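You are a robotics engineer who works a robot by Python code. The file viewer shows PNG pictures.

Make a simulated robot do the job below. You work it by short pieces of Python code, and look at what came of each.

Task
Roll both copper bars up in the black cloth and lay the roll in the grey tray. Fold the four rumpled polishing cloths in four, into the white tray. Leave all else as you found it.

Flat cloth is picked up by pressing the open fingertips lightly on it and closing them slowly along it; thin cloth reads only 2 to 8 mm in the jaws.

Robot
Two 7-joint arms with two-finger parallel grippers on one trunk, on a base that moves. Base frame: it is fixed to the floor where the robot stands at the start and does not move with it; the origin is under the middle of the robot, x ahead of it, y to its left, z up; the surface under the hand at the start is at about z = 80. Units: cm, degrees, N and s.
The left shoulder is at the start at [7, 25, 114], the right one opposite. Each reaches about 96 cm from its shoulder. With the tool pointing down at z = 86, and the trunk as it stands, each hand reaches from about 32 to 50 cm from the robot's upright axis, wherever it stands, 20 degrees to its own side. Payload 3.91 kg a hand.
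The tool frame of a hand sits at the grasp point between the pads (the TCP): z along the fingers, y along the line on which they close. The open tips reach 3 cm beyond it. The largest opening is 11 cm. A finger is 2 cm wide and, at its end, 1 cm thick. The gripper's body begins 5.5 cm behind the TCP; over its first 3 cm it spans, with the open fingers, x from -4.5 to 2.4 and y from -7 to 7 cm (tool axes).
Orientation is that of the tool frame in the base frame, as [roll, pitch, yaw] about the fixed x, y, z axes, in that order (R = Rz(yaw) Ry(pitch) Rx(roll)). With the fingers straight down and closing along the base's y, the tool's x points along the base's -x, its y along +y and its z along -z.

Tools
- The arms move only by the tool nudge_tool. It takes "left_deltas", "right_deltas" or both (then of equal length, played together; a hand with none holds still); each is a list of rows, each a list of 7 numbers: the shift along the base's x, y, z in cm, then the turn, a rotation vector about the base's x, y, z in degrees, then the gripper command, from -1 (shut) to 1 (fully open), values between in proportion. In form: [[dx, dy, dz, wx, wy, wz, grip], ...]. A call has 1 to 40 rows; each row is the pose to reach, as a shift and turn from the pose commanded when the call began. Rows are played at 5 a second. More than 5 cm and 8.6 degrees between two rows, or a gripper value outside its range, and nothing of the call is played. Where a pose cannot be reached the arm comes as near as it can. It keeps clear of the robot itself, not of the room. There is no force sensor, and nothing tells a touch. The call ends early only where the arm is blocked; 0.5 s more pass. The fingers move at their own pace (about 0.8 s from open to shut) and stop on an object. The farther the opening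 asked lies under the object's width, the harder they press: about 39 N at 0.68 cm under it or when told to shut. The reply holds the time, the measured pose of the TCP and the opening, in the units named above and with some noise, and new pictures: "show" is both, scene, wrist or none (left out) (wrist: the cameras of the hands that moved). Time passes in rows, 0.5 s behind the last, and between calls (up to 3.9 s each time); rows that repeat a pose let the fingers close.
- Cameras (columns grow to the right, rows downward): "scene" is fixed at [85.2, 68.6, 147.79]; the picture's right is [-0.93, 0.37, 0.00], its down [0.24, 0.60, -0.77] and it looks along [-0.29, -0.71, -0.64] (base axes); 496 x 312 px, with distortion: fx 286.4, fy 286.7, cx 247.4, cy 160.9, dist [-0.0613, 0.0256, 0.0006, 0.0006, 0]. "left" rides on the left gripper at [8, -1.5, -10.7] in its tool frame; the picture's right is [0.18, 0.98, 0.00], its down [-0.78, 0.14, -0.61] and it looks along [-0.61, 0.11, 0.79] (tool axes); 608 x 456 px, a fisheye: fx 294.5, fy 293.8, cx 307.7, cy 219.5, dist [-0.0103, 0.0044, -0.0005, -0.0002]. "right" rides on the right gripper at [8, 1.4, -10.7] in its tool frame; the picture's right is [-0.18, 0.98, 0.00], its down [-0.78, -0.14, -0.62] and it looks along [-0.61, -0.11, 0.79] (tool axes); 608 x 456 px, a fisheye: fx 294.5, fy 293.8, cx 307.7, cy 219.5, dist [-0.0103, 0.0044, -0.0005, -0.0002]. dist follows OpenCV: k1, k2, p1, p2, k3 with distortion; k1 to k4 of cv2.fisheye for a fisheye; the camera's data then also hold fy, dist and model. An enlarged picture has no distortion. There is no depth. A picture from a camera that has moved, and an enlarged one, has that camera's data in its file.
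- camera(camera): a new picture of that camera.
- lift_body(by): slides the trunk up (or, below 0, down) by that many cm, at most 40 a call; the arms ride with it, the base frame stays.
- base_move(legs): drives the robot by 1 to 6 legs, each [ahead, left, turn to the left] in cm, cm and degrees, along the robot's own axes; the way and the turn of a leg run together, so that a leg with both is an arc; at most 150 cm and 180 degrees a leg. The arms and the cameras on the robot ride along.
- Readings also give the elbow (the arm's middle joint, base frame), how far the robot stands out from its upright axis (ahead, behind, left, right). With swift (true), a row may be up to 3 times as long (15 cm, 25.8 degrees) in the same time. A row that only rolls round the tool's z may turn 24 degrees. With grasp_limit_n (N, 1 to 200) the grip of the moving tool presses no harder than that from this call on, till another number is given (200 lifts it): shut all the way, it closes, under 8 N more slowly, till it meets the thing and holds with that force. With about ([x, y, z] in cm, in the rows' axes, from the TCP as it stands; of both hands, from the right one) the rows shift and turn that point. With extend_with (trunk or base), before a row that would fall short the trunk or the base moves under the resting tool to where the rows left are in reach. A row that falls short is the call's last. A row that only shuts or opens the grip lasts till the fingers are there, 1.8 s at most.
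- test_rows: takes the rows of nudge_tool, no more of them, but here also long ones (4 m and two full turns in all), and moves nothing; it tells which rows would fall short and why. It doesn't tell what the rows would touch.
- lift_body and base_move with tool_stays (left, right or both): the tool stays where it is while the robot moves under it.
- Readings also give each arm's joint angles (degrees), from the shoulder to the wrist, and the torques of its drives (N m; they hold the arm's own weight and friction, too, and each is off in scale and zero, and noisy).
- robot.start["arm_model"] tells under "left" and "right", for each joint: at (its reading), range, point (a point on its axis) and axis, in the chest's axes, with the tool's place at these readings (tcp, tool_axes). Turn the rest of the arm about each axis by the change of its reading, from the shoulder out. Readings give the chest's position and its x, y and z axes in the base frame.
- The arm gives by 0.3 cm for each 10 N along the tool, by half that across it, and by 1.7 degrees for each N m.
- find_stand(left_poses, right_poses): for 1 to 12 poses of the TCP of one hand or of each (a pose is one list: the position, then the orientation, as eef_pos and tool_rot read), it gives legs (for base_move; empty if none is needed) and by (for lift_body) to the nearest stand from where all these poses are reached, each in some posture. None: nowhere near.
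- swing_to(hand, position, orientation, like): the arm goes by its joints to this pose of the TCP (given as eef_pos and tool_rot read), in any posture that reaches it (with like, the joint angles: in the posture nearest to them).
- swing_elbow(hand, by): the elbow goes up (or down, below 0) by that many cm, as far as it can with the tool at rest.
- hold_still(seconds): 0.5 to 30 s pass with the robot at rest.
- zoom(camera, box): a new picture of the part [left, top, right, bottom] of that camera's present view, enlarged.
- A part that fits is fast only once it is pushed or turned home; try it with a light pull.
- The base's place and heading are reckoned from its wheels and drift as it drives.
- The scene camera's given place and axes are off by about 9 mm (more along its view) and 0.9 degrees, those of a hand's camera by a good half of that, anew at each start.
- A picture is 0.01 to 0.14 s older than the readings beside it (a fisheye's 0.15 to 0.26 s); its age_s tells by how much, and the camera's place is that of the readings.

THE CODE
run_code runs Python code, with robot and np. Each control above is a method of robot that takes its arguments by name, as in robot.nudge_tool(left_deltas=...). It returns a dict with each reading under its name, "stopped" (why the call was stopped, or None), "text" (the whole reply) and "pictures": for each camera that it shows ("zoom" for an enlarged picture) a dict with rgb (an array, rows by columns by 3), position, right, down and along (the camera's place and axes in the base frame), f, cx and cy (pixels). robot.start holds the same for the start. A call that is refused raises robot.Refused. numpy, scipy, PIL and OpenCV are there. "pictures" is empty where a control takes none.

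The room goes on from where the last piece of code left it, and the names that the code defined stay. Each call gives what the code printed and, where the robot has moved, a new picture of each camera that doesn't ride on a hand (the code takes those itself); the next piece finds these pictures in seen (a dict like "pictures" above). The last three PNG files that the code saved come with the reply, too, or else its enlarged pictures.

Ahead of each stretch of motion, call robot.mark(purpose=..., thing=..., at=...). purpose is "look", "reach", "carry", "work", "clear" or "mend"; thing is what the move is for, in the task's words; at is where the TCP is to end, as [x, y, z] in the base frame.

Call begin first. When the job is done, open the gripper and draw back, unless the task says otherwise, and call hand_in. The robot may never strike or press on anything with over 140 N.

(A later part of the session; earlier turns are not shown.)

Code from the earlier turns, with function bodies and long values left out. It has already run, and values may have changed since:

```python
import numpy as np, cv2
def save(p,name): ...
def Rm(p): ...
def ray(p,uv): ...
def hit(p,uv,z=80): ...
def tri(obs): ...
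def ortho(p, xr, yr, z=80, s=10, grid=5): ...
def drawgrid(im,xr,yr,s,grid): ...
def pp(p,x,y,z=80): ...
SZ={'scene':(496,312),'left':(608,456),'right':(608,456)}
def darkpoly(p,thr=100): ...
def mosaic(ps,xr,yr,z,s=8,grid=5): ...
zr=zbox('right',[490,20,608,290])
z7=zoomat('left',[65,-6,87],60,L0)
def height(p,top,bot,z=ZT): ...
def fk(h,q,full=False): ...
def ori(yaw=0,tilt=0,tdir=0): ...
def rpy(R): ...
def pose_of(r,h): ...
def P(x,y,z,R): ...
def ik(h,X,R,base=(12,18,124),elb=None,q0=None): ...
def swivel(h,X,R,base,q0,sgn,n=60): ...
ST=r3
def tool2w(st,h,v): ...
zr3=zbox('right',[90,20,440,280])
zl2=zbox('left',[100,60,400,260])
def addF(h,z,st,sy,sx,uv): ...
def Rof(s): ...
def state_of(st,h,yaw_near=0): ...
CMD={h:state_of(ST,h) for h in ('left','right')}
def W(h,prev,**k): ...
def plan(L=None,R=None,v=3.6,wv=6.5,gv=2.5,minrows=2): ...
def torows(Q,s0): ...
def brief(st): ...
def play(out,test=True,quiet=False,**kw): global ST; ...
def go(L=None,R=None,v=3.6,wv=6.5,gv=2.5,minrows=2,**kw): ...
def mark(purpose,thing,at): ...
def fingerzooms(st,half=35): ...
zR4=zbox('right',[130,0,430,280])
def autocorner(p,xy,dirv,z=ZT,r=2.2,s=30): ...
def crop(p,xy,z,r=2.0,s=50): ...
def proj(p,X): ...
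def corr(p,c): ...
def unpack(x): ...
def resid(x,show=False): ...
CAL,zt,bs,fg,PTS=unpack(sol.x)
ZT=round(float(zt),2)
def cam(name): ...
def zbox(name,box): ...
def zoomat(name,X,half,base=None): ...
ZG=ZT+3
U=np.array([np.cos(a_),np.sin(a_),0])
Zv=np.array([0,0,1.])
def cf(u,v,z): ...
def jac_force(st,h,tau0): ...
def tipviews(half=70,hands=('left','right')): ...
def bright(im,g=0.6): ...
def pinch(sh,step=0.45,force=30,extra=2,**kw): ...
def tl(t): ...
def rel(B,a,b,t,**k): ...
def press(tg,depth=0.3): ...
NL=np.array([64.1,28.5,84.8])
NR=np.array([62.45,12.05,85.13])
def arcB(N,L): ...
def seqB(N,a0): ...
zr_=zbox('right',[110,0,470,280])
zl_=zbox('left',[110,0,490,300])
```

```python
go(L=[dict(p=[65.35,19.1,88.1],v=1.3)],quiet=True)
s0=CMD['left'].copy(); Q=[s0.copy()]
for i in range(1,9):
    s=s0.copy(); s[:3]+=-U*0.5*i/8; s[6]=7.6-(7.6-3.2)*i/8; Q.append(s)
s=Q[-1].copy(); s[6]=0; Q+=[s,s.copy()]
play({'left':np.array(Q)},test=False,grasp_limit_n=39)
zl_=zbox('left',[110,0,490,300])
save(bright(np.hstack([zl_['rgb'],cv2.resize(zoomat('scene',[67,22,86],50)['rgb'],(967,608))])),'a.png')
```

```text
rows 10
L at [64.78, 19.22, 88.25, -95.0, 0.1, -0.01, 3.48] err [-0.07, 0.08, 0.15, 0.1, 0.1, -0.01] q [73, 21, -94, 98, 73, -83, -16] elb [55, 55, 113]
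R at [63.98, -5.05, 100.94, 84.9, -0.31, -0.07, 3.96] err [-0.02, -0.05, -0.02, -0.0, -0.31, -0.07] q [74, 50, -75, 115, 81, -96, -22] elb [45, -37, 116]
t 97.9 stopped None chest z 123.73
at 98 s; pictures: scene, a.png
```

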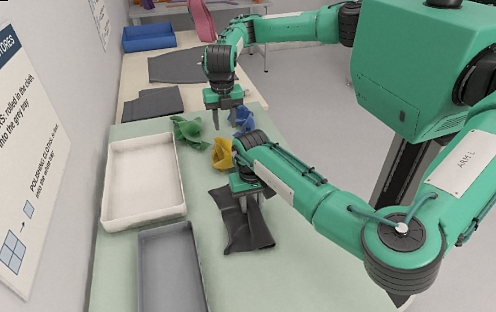

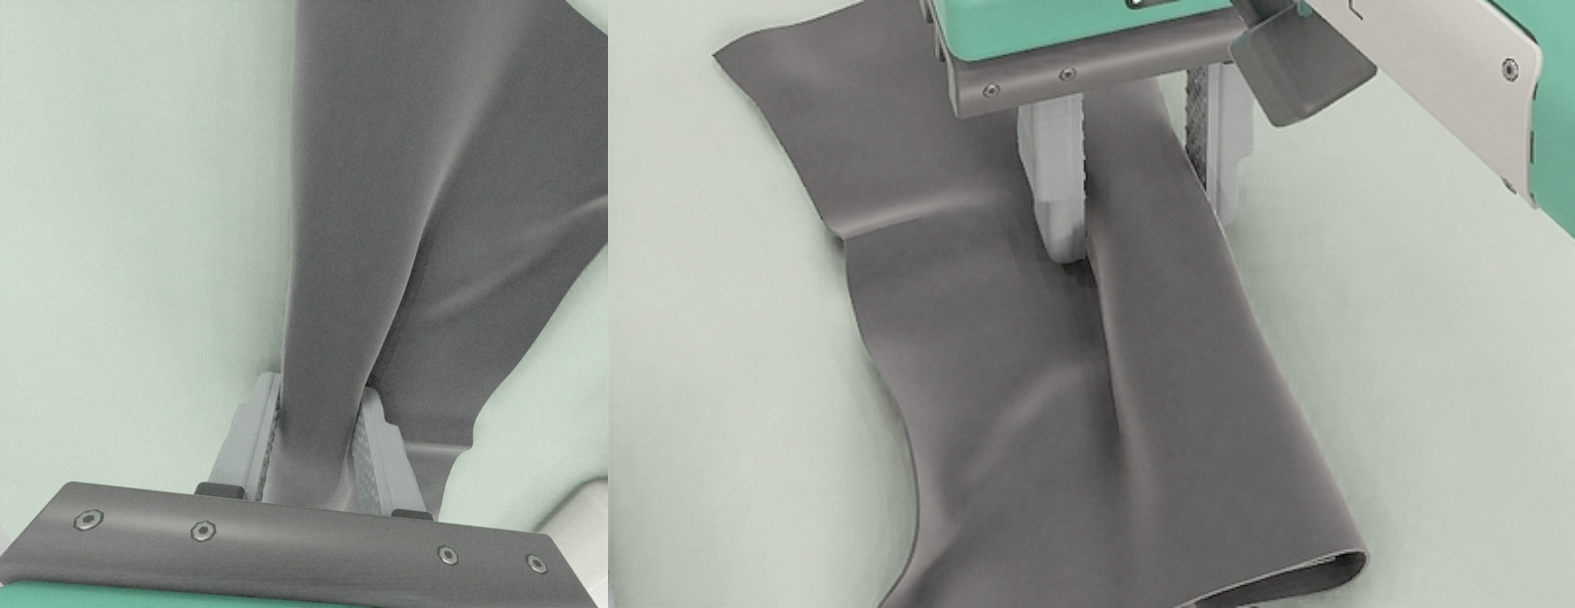

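```python
pl=corr(zl2,CAL['left']); ps=zbox('scene',[110,200,230,312]); 
for zz in (87.5,88.5):
    save(np.hstack([ortho(pl,(78,102),(10,58),zz,s=14,grid=2),ortho(ps,(78,102),(10,58),zz,s=14,grid=2)]),'a.png' if zz<88 else 'b.png')
mark('carry','roll',[75,35.5,ZG+9.5])
go(L=[dict(z=ZG+3,v=1.5),dict(p=[66,22,ZG+8],v=2.5),dict(p=[75,35.5,ZG+9.5],v=2.8)])
zl_=zbox('left',[110,0,490,300])
save(bright(np.hstack([zl_['rgb'],cv2.resize(zoomat('scene',[76,36,92],70)['rgb'],(967,608))])),'c.png')
```

```text
rows 12
L at [74.92, 35.63, 97.47, -94.9, -0.08, 0.21, 3.48] err [-0.08, 0.13, 0.01, 0.2, -0.08, 0.21] q [81, 37, -88, 92, 82, -87, -40] elb [52, 65, 119]
R at [64.01, -4.96, 100.95, 84.9, -0.32, -0.17, 3.96] err [0.01, 0.04, -0.01, -0.0, -0.32, -0.17] q [74, 50, -75, 115, 81, -96, -22] elb [45, -37, 117]
t 101.0 stopped None chest z 123.78
at 102 s; pictures: scene, a.png, b.png, c.png
```

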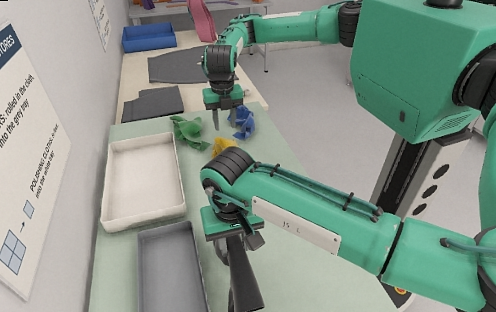

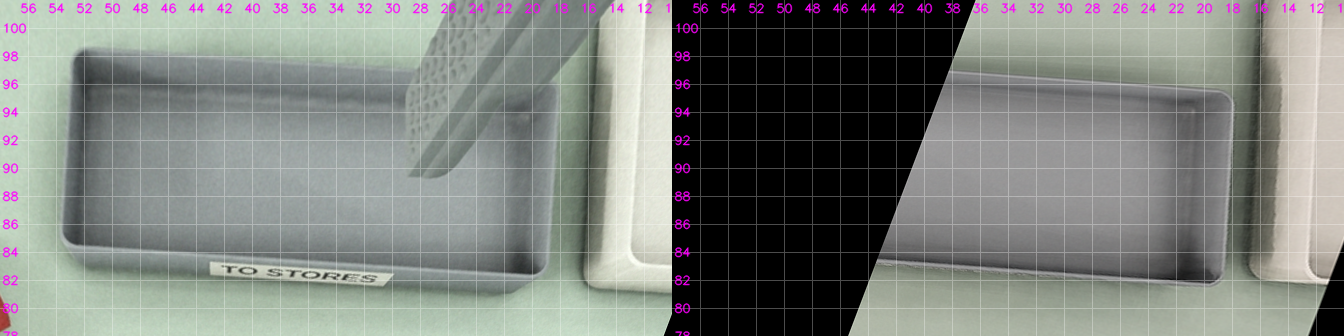

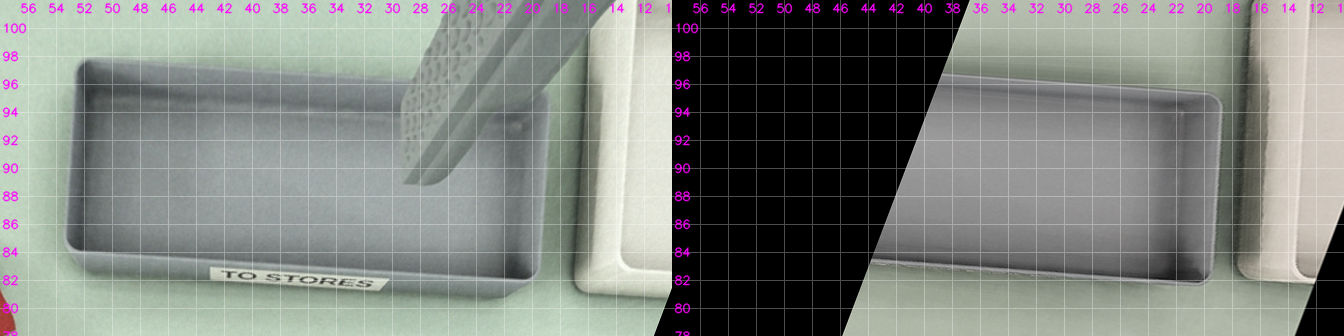

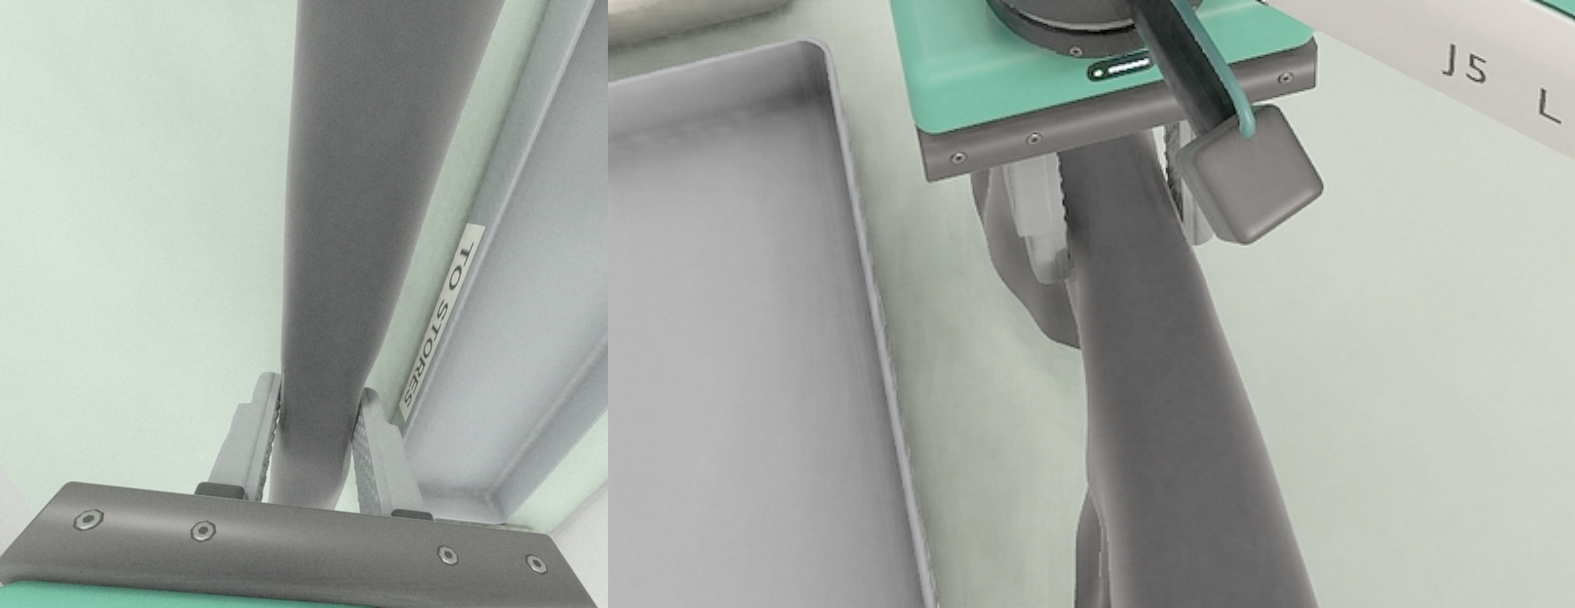

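```python
mark('carry','roll',[88.7,36.0,88.7])
go(L=[dict(p=[79,36.3,94.3],yaw=-93.4),dict(p=[83,36.2,93.1]),dict(p=[86.3,36.1,92.3],v=1.8),dict(p=[87.6,36.05,90.4],v=1.3),dict(p=[88.8,36.0,88.7],v=0.9)],v=2.2)
zl_=zbox('left',[110,0,490,300])
save(bright(np.hstack([zl_['rgb'],cv2.resize(zoomat('scene',[88,36,87],70)['rgb'],(967,608))])),'c.png')
print(ST['left_joint torques'])
```

```text
rows 12
L at [88.78, 36.1, 88.8, -93.5, -0.1, 0.01, 3.48] err [-0.02, 0.1, 0.1, -0.1, -0.1, 0.01] q [76, 19, -88, 51, 81, -80, -62] elb [56, 54, 115]
R at [64.05, -4.97, 100.93, 84.9, -0.31, -0.07, 3.96] err [0.05, 0.03, -0.03, -0.0, -0.31, -0.07] q [74, 50, -75, 115, 81, -96, -22] elb [45, -37, 116]
t 104.4 stopped None chest z 123.75
[28.77, -0.02, 9.26, 0.54, -0.04, 0.12, 0.07]
at 105 s; pictures: scene, c.png
```

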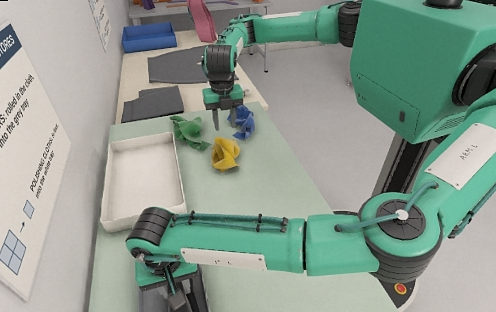

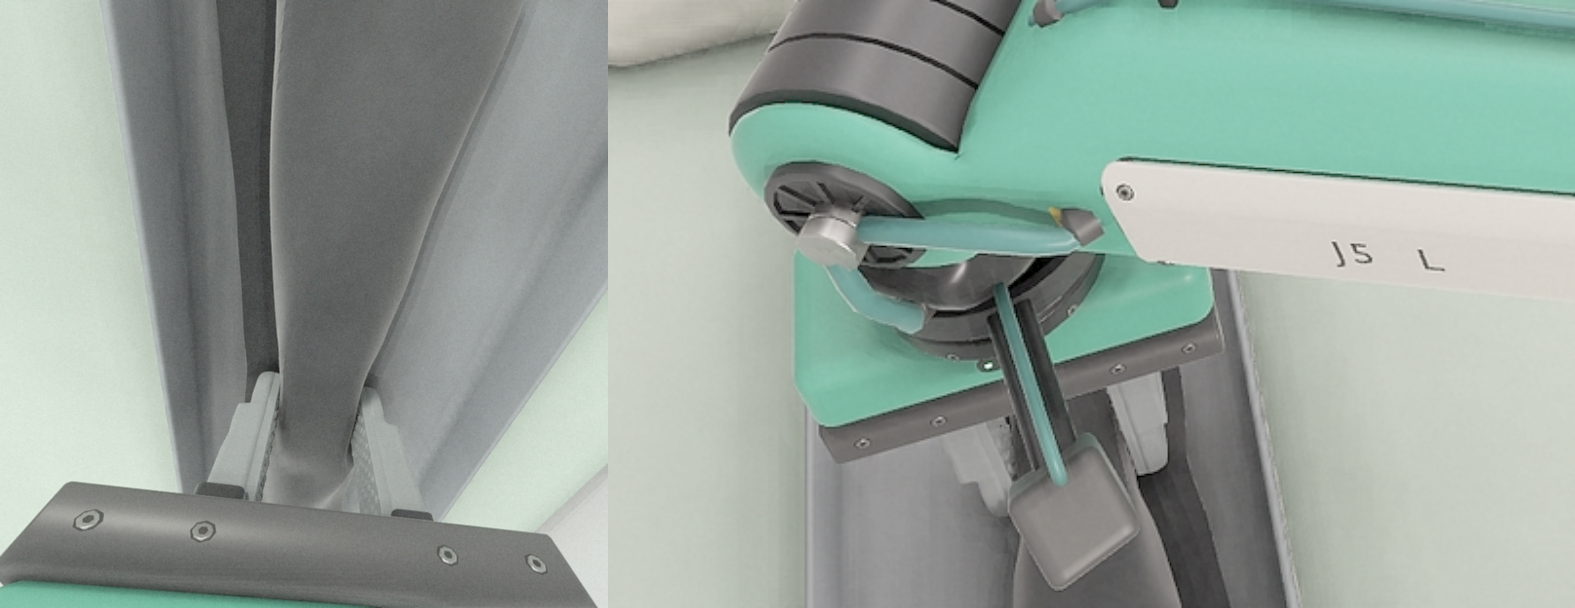

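```python
mark('clear','roll',[66,48,104])
go(L=[dict(dz=-0.12,w=5.4,n=2)],test=False,quiet=True)
go(L=[dict(z=94,v=2),dict(p=[84,39,101],w=4)],quiet=True)
zl_=zbox('left',[110,0,490,300])
go(L=[dict(p=[72,47,104],ty=-20),dict(p=[62,46,104],ty=-45,yaw=-90)])
save(bright(np.hstack([zl_['rgb'],cv2.resize(zoomat('scene',[88,30,87],70)['rgb'],(967,608))])),'a.png')
rb=cam('right'); zy=zoomat('right',[64,-7,87],85,rb)
zs_=zoomat('scene',[64,-6,87],26)
save(np.hstack([zy['rgb'],cv2.resize(zs_['rgb'],(967,608),interpolation=cv2.INTER_CUBIC)]),'b.png')
zl2_=zoomat('left',[64,-6,87],30)
save(np.hstack([ortho(zy,(54,74),(-18,4),ZT+2,s=28,grid=2),zl2_['rgb'][:560]]),'c.png')
```

```text
rows 10
L at [61.96, 46.31, 104.08, -89.88, -0.06, -45.2, 3.96] err [-0.04, 0.31, 0.08, 0.12, -0.06, -0.2] q [64, 74, -70, 112, 121, -63, -63] elb [31, 80, 119]
R at [64.04, -4.85, 100.97, 84.9, -0.32, -0.17, 3.96] err [0.04, 0.15, 0.01, -0.0, -0.32, -0.17] q [74, 50, -75, 114, 81, -96, -22] elb [45, -37, 117]
t 114.9 stopped None chest z 123.83
at 115 s; pictures: scene, a.png, b.png, c.png
```

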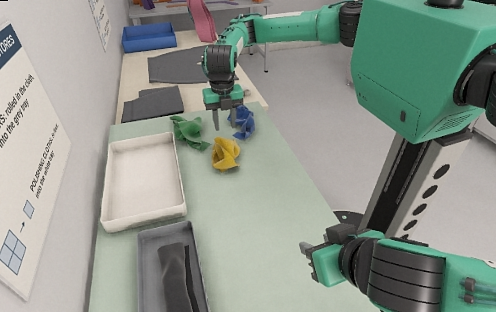

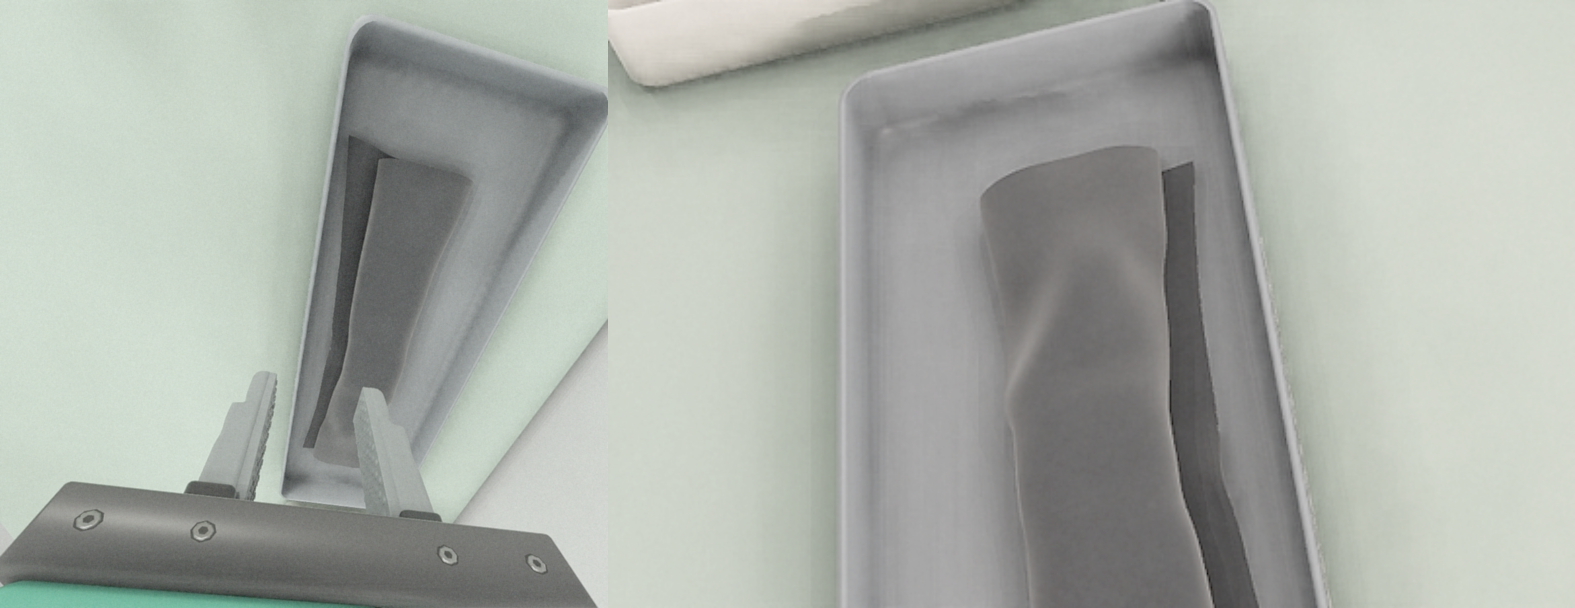

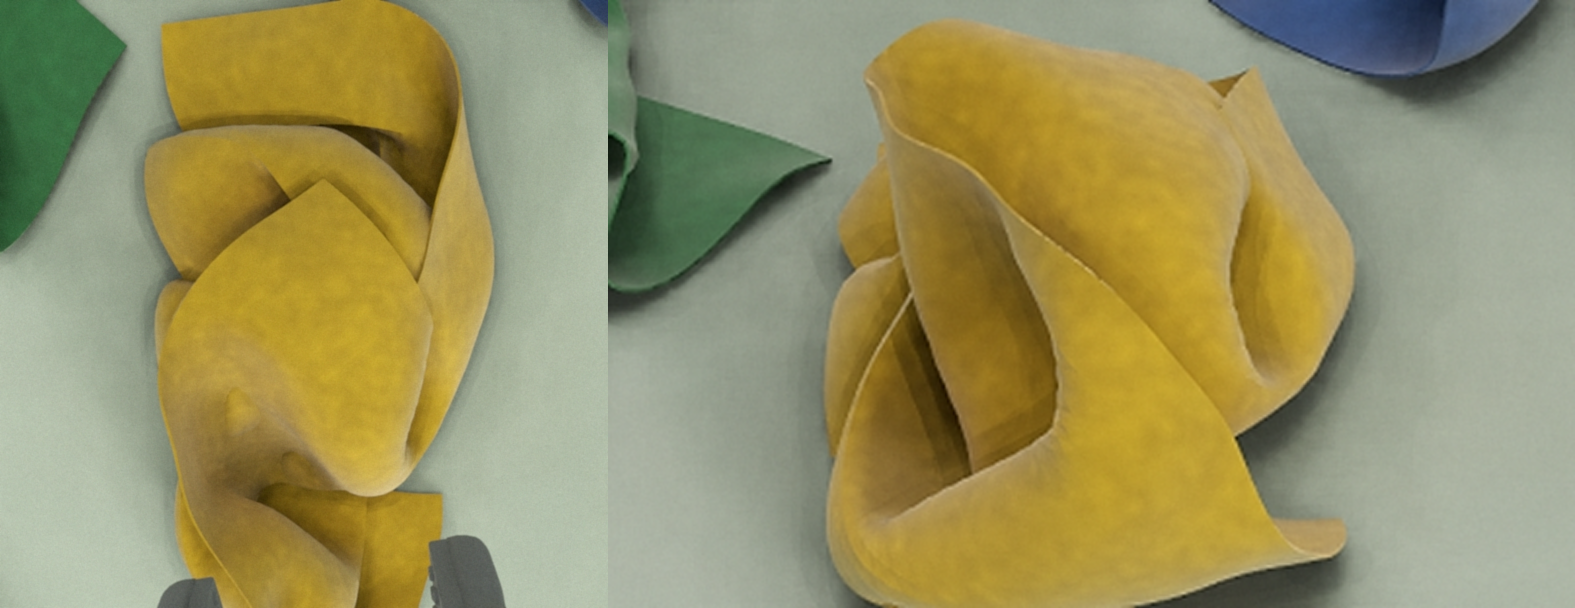

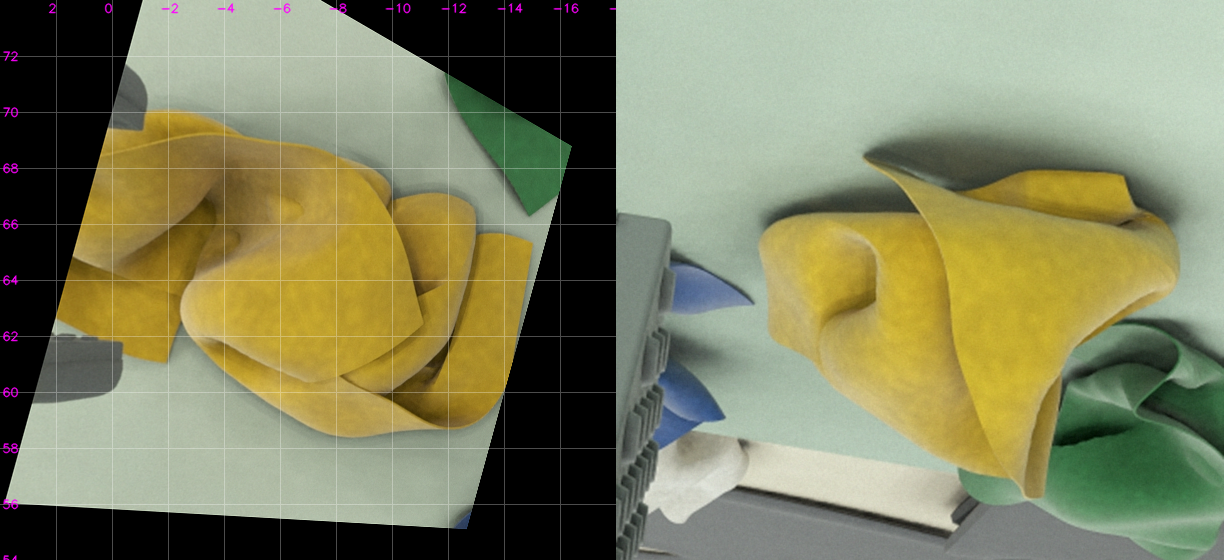

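```python
def virt(ps,X,r,n=600,up=None):
    p=ps[0]; X=np.array(X,float); a=X-p['position']; D=np.linalg.norm(a); a/=D
    upv=np.array(up if up is not None else ([0,0,1.] if abs(a[2])<0.9 else [1.,0,0]),float)
    rt=np.cross(a,upv); rt/=np.linalg.norm(rt); dn=np.cross(a,rt); f=n/2*D/r
    q=dict(position=p['position'],right=rt,down=dn,along=a,f=f,cx=n/2,cy=n/2)
    uu,vv=np.meshgrid(np.arange(n),np.arange(n)); Pw=p['position']+50*(a+((uu-n/2)/f)[...,None]*rt+((vv-n/2)/f)[...,None]*dn)
    im=np.zeros((n,n,3),np.uint8)
    for p in ps:
        u=proj(p,Pw).astype(np.float32); H,W_=p['rgb'].shape[:2]; m=(u[...,0]>1)&(u[...,0]<W_-2)&(u[...,1]>1)&(u[...,1]<H-2)
        im[m]=cv2.remap(p['rgb'],u[...,0],u[...,1],cv2.INTER_CUBIC)[m]
    q['rgb']=im; return q
def view(name,X,r,n=600,up=None):
    b=cam(name); X=np.array(X,float); D=np.linalg.norm(X-b['position']); half=max(14,b['f']*np.arctan(r/D)*1.25); ps=[b]
    W_,H=SZ[name]; u=proj(b,X)
    if name=='scene':
        for dy in (-0.45,0.45):
            c=u+[0,dy*half]; hh=half*0.63; cx=np.clip(c[0],half,W_-half); cy=np.clip(c[1],hh,H-hh)
            ps.append(zbox(name,[round(v) for v in (max(0,cx-half),max(0,cy-hh),min(W_,cx+half),min(H,cy+hh))]))
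    else:
        half=min(half,170); cx=np.clip(u[0],half,W_-half); cy=np.clip(u[1],half*0.6,H-half)
        ps.append(zbox(name,[round(v) for v in (cx-half,max(0,cy-half),cx+half,cy+half)]))
    return virt(ps,X,r,n,up)
def ticks(q,marks=None,g=1.0):
    im=(bright(q['rgb'],g) if g!=1 else q['rgb']).copy(); n=im.shape[0]
    for t in range(50,n,50):
        L_=10 if t%100==0 else 5
        for a,b in (((t,0),(t,L_)),((0,t),(L_,t)),((t,n-1),(t,n-1-L_)),((n-1,t),(n-1-L_,t))): cv2.line(im,a,b,(255,0,255),1)
        if t%100==0: cv2.putText(im,str(t),(t-12,22),0,0.35,(255,0,255),1,cv2.LINE_AA); cv2.putText(im,str(t),(12,t+4),0,0.35,(255,0,255),1,cv2.LINE_AA)
    for k,X in (marks or {}).items():
        X=np.array(X,float)
        if X.ndim==2:
            u=proj(q,X)
            if np.abs(u).max()<5000: cv2.polylines(im,[u.round().astype(np.int32)],False,(0,255,255),1,cv2.LINE_AA)
            continue
        u=proj(q,X).round().astype(int)
        if np.abs(u).max()<5000: cv2.circle(im,tuple(map(int,u)),4,(255,0,0),1,cv2.LINE_AA); cv2.putText(im,k,(int(u[0])+6,int(u[1])-4),0,0.45,(255,0,0),1,cv2.LINE_AA)
    return im
def views(X,r,names=('scene','left','right'),n=600,marks=None,file='a.png',g=1.0):
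    global VW
    VW={c[0]:view(c,X,r,n) for c in names}; save(np.hstack([ticks(q,marks,g) for q in VW.values()]),file); return VW
def T(**k):
    X,res=tri([(VW[c],uv) for c,uv in k.items()]); print(np.round(X,2),'miss',np.round(res,2)); return X
views([63.5,-6,87.5],10.5)
```

```text
at 115 s; pictures: a.png
```

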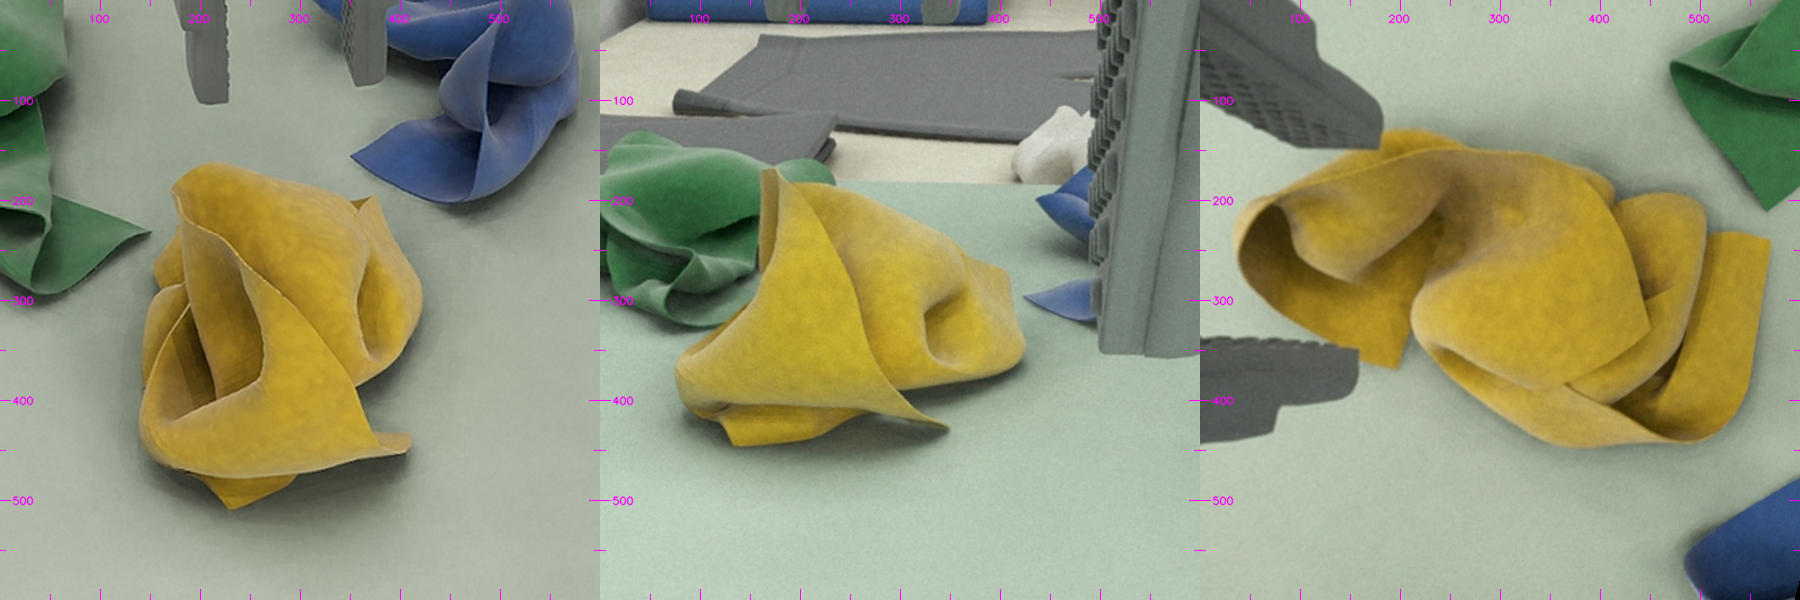

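```python
Y3=T(s=(410,434),l=(348,428),r=(198,368)); Y4=T(s=(231,509),l=(135,446))
print(hit(VW['r'],(570,240),ZT+0.1))
old=virt([corr(zr3,CAL['right'])],[63.5,-12,86],7); old2=virt([corr(zr,CAL['right'])],[63.5,-12,86],7)
now=view('right',[63.5,-12,86],7)
d=ray(VW['r'],(570,240))[0]; p0=VW['r']['position']
mk={str(h):hit(VW['r'],(570,240),ZT+h) for h in (0,1,2)}
save(np.hstack([ticks(q,mk) for q in (now,old,old2)]),'a.png')
```

```text
[61.24 -1.   84.69] miss [0.29 0.49 0.22]
[68.2   1.26 84.83] miss [0.32 0.32]
[ 65.62392057 -15.2040031   85.06      ]
at 115 s; pictures: a.png
```

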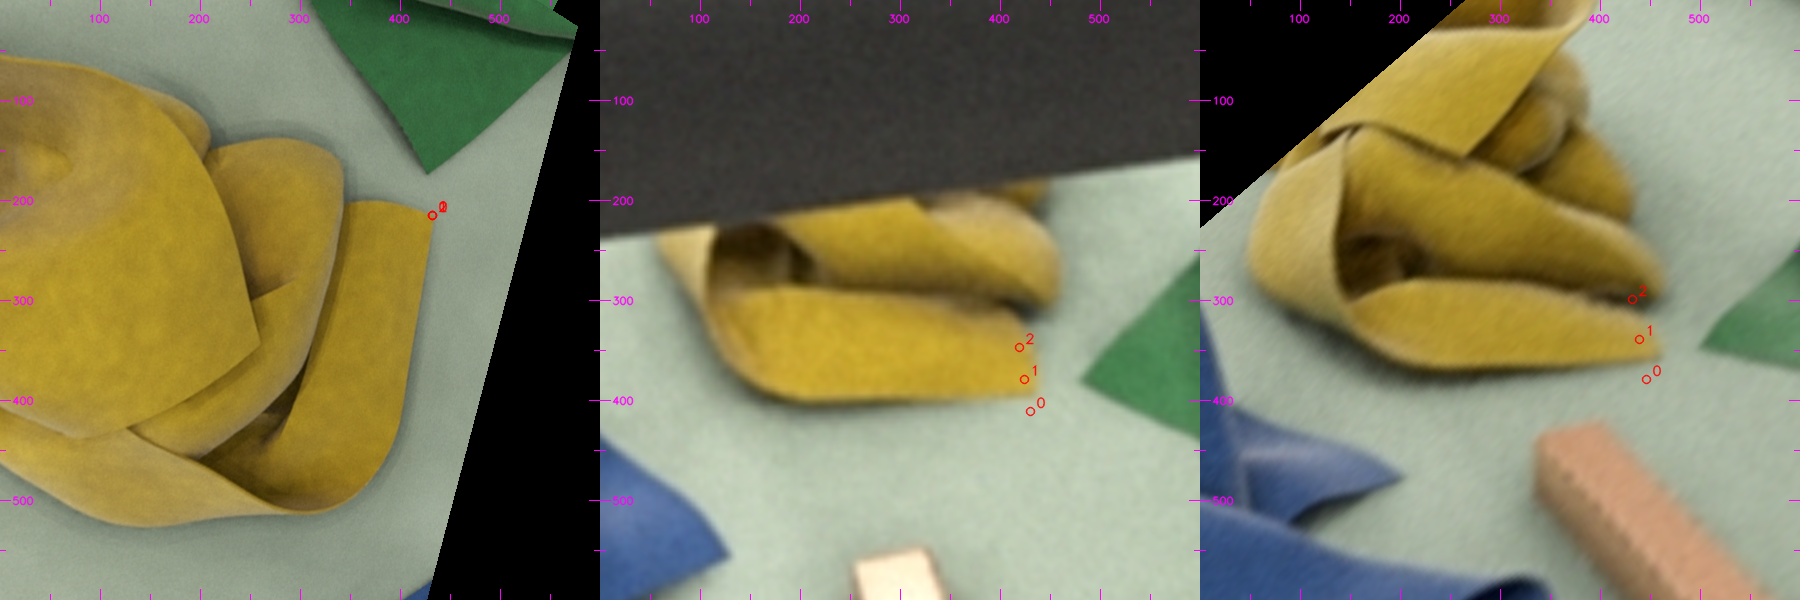

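```python
VW.update(n=now,o=old,p=old2)
Y2=T(n=(260,343),p=(263,156))
Y1=T(n=(432,215),o=(437,393),p=(461,356))
for a,b in [((75,437),(120,130)),((208,165),(378,35)),((293,282),(325,172)),((343,180),(462,275)),((160,457),(150,135))]: T(n=a,p=b)
G1=T(n=(428,174),o=(481,380),p=(500,346))
o3=virt([corr(z7,CAL['left'])],[63.5,-6,87.5],10.5)
save(np.hstack([ticks(o3,{'Y2':Y2,'Y1':Y1,'Y3':Y3,'Y4':Y4}),ticks(VW['s'],{'Y2':Y2,'Y1':Y1,'Y3':Y3,'Y4':Y4}),ticks(virt([corr(zr,CAL['right'])],[63.5,-6,87.5],10.5),{'Y2':Y2,'Y1':Y1,'Y3':Y3,'Y4':Y4})]),'a.png')
```

```text
[ 62.62 -11.33  89.56] miss [0.24 0.24]
[ 65.77 -15.23  85.51] miss [0.22 0.03 0.22]
[60.69 -7.55 89.16] miss [0.2 0.2]
[ 65.9  -10.49  91.63] miss [0.31 0.31]
[ 63.88 -11.99  89.16] miss [0.24 0.24]
[ 66.65 -13.18  86.42] miss [0.44 0.44]
[60.49 -9.44 89.8 ] miss [0.37 0.37]
[ 66.82 -15.15  85.5 ] miss [0.27 0.07 0.23]
at 115 s; pictures: a.png
```

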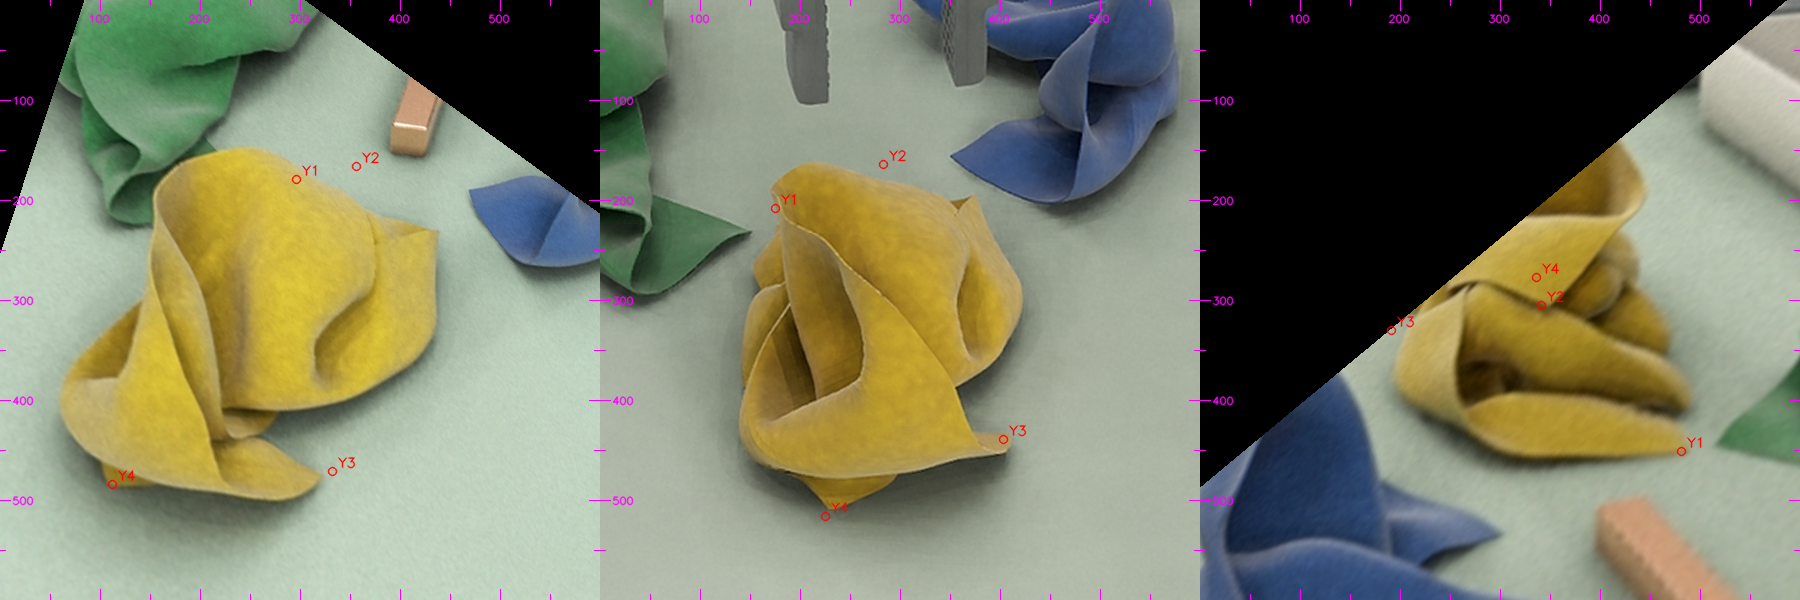

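```python
views([54,-17,86],7.5)
```

```text
at 115 s; pictures: a.png
```

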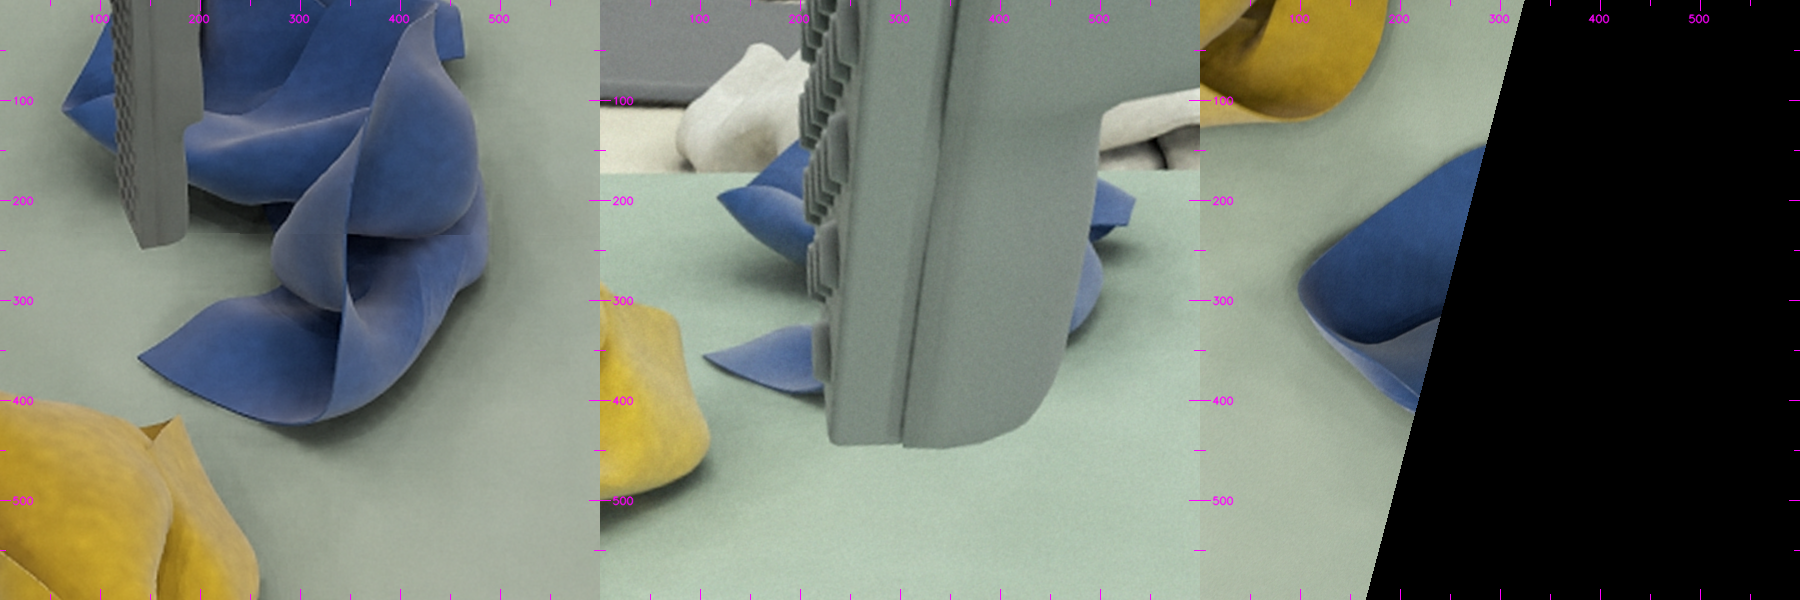

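```python
B1=T(s=(138,357),l=(102,356))
mark('reach','blue polishing cloth',[56.7,-17,ZG])
go(R=[dict(p=[58,-15,ZG+9.5],yaw=70),dict(p=[56.7,-17.0,ZG+6],yaw=65)])
VW={'s':view('scene',[55,-17,86],6),'r':view('right',[55,-17,86],6,up=[1,0,0]),'o':virt([corr(zR4,CAL['right'])],[55,-17,86],6,up=[1,0,0])}
save(np.hstack([ticks(q) for q in VW.values()]),'a.png')
```

```text
[ 58.58 -17.17  84.88] miss [0.45 0.45]
rows 6
L at [61.97, 46.23, 104.1, -89.94, -0.03, -45.1, 3.96] err [-0.03, 0.23, 0.1, 0.06, -0.03, -0.1] q [65, 74, -70, 112, 121, -64, -63] elb [31, 80, 119]
R at [56.65, -16.97, 94.0, 65.0, -0.1, 0.27, 3.96] err [-0.05, 0.03, 0.04, 0.0, -0.1, 0.27] q [62, 71, -76, 123, 76, -84, -13] elb [32, -45, 117]
t 116.5 stopped None chest z 123.81
at 117 s; pictures: scene, a.png
```

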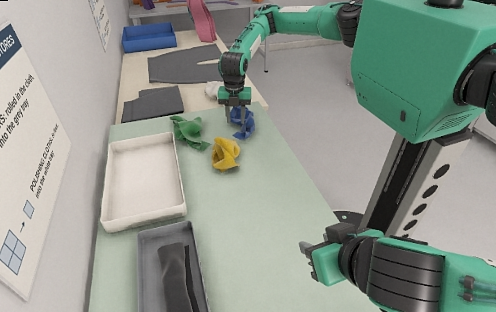

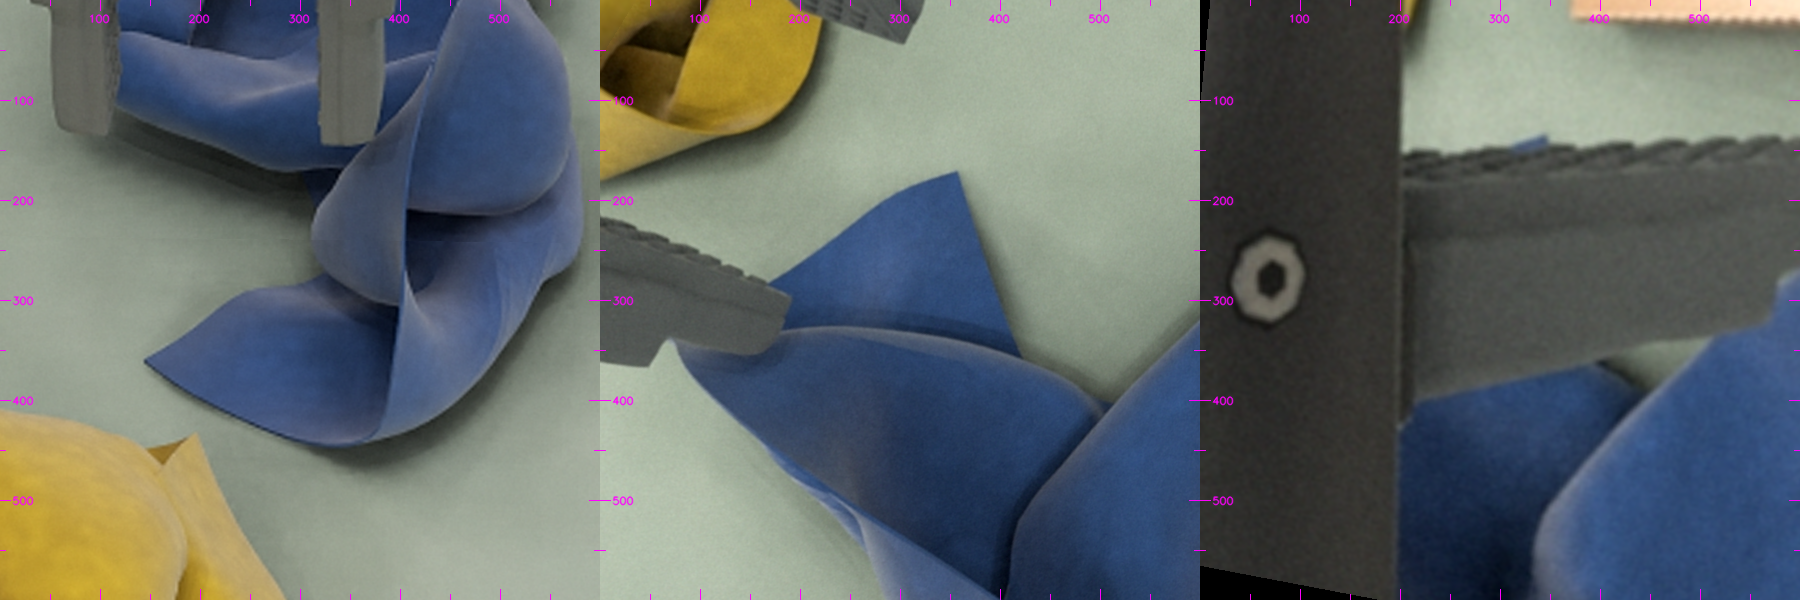

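```python
B1=T(s=(145,361),r=(357,172),o=(347,135)); print(hit(VW['r'],[(357,172),(420,356),(170,285),(290,192)],ZT+0.25))
print(T(s=(312,232),r=(330,333)))
def foot(c,yaw,w,z):
    R=Rof([0,0,0,yaw,0,0]); out={}
    for sy in (-1,1):
        out['f%d'%sy]=np.array([np.array([c[0],c[1],z])+R.apply([a,sy*(w/2+b),0]) for a,b in ((1,0),(1,1.1),(-1,1.1),(-1,0),(1,0))])
    return out
tipc=hit(VW['r'],(357,172),ZT+0.25); yaw=72; dvec=np.array([np.cos(np.radians(yaw-90)),np.sin(np.radians(yaw-90)),0])
c=tipc-dvec*0.85
save(np.hstack([ticks(VW[k],foot(c,yaw,2.9,ZT+0.25)) for k in 'sr']),'a.png'); print(c)
```

```text
[ 58.08 -17.62  84.89] miss [0.07 0.33 0.33]
[[ 57.76566781 -17.98926895  85.21      ]
 [ 53.8802643  -19.24961871  85.21      ]
 [ 55.60184139 -13.73807903  85.21      ]
 [ 57.4608162  -16.51168831  85.21      ]]
[ 54.3  -17.93  86.9 ] miss [0.11 0.11]
[ 54.30481681 -17.92881358  86.89554183]
[ 56.95726977 -17.72660451  85.21      ]
at 117 s; pictures: a.png
```

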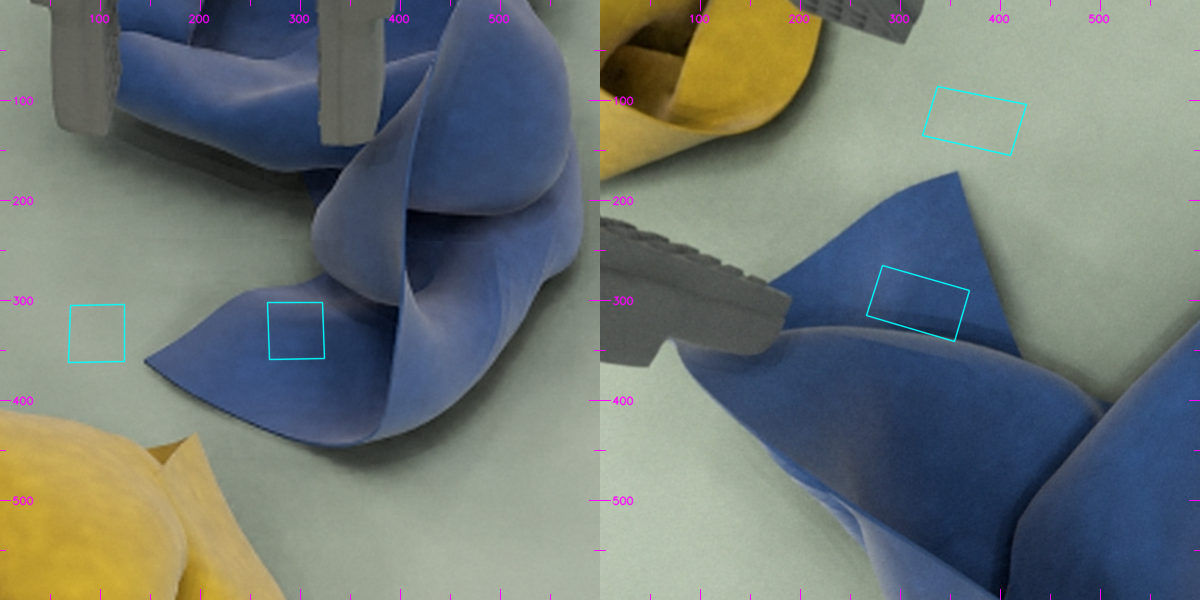

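```python
c0=tipc-dvec*0.6; c1=tipc-dvec*1.3
go(R=[dict(p=[c0[0],c0[1],90.2],yaw=72,w=3.2,v=2.2),dict(p=[c0[0]-0.1,c0[1],88.9],v=1),dict(p=[c1[0],c1[1],88.5],v=0.7),dict(z=87.9,v=0.5)])
a=tipviews(80,('right',))
save(a,'a.png')
```

```text
rows 7
L at [61.94, 46.28, 104.11, -90.0, 0.0, -45.1, 3.96] err [-0.06, 0.28, 0.11, -0.0, 0.0, -0.1] q [65, 74, -70, 112, 121, -64, -63] elb [31, 80, 119]
R at [56.47, -17.47, 88.25, 72.0, -0.19, 0.06, 3.28] err [-0.06, 0.12, 0.35, 0.0, -0.19, 0.06] q [58, 70, -81, 120, 70, -78, -21] elb [32, -44, 116]
t 118.1 stopped None chest z 123.8
at 118 s; pictures: scene, a.png
```

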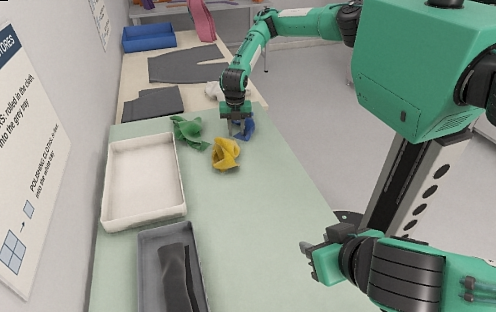

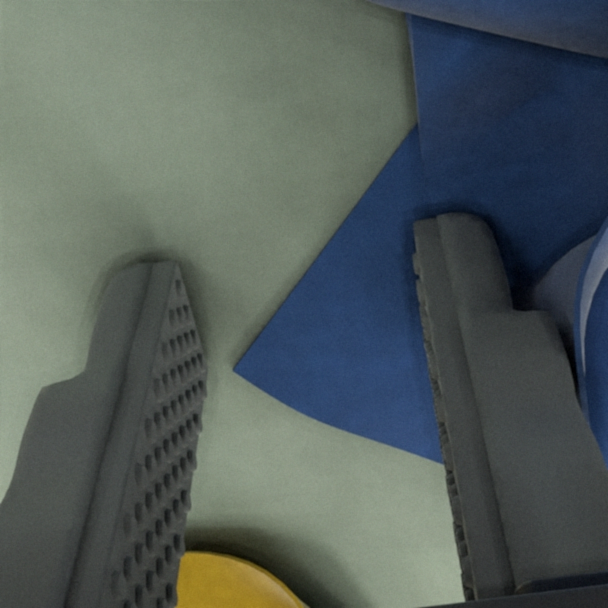

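```python
z=zoomat('right',tool2w(ST,'right',[0,0,2.5]),80)
X,R=pose_of(ST,'right')
for uv in [(233,370),(440,462),(417,122),(408,15),(178,262),(206,370),(414,220)]:
    p_=hit(z,uv,X[2]-3); print(uv,np.round(p_,2),np.round(R.inv().apply(p_-X),2))
views([56,-17.5,86],5,names=('scene','left'))
```

```text
(233, 370) [ 58.06 -16.92  85.25] [-1.01 -1.35  3.  ]
(440, 462) [ 55.93 -13.67  85.25] [-3.45  1.68  3.01]
(417, 122) [ 53.83 -19.17  85.25] [2.43 1.97 3.01]
(408, 15) [ 53.36 -20.47  85.25] [3.81 2.02 3.01]
(178, 262) [ 57.79 -18.92  85.25] [ 0.97 -1.72  2.99]
(206, 370) [ 58.43 -17.12  85.25] [-0.94 -1.77  2.99]
(414, 220) [ 54.46 -17.9   85.25] [1.02 1.77 3.01]
at 118 s; pictures: a.png
```

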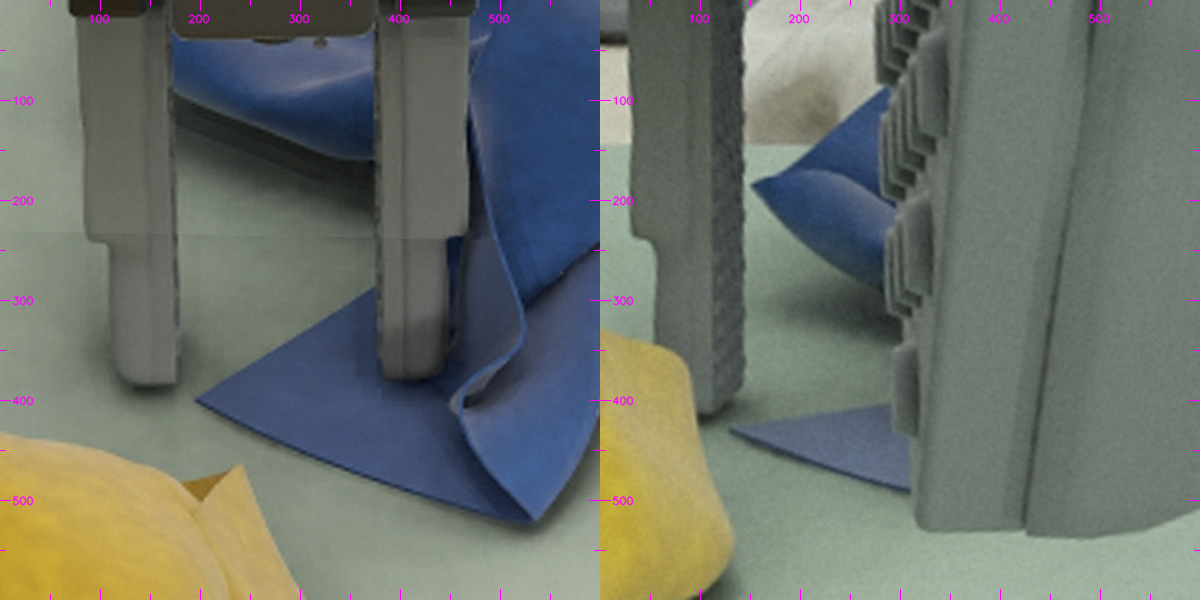

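```python
mark('mend','blue polishing cloth',[57,-16.9,ZG])
X,R=pose_of(ST,'right'); c=CMD['right'][:3]+R.apply([-0.8,-0.25,0])
tl_=-2.0*dvec
go(R=[dict(z=88.8,v=1),dict(p=[c[0],c[1],88.75],tx=tl_[0],ty=tl_[1],v=1),dict(z=87.9,v=0.6)],quiet=True)
a=tipviews(80,('right',)); print(ST['right_eef_pos'])
pinch({'right':-1.5*dvec},step=0.4)
save(np.hstack([a,tipviews(80,('right',)),view('scene',[56,-17.5,86],5,608)['rgb']]),'a.png')
```

```text
[56.96, -16.81, 88.16]
rows 10
L at [61.96, 46.27, 104.09, -89.94, -0.03, -45.1, 3.96] err [-0.04, 0.27, 0.09, 0.06, -0.03, -0.1] q [65, 74, -70, 112, 121, -64, -63] elb [31, 80, 119]
R at [55.71, -16.32, 88.21, 72.1, -1.71, 0.55, 0.16] err [0.12, 0.12, 0.31, 0.1, 0.19, -0.06] q [58, 69, -80, 121, 71, -79, -20] elb [33, -44, 116]
t 121.5 stopped None chest z 123.78
at 122 s; pictures: scene, a.png
```

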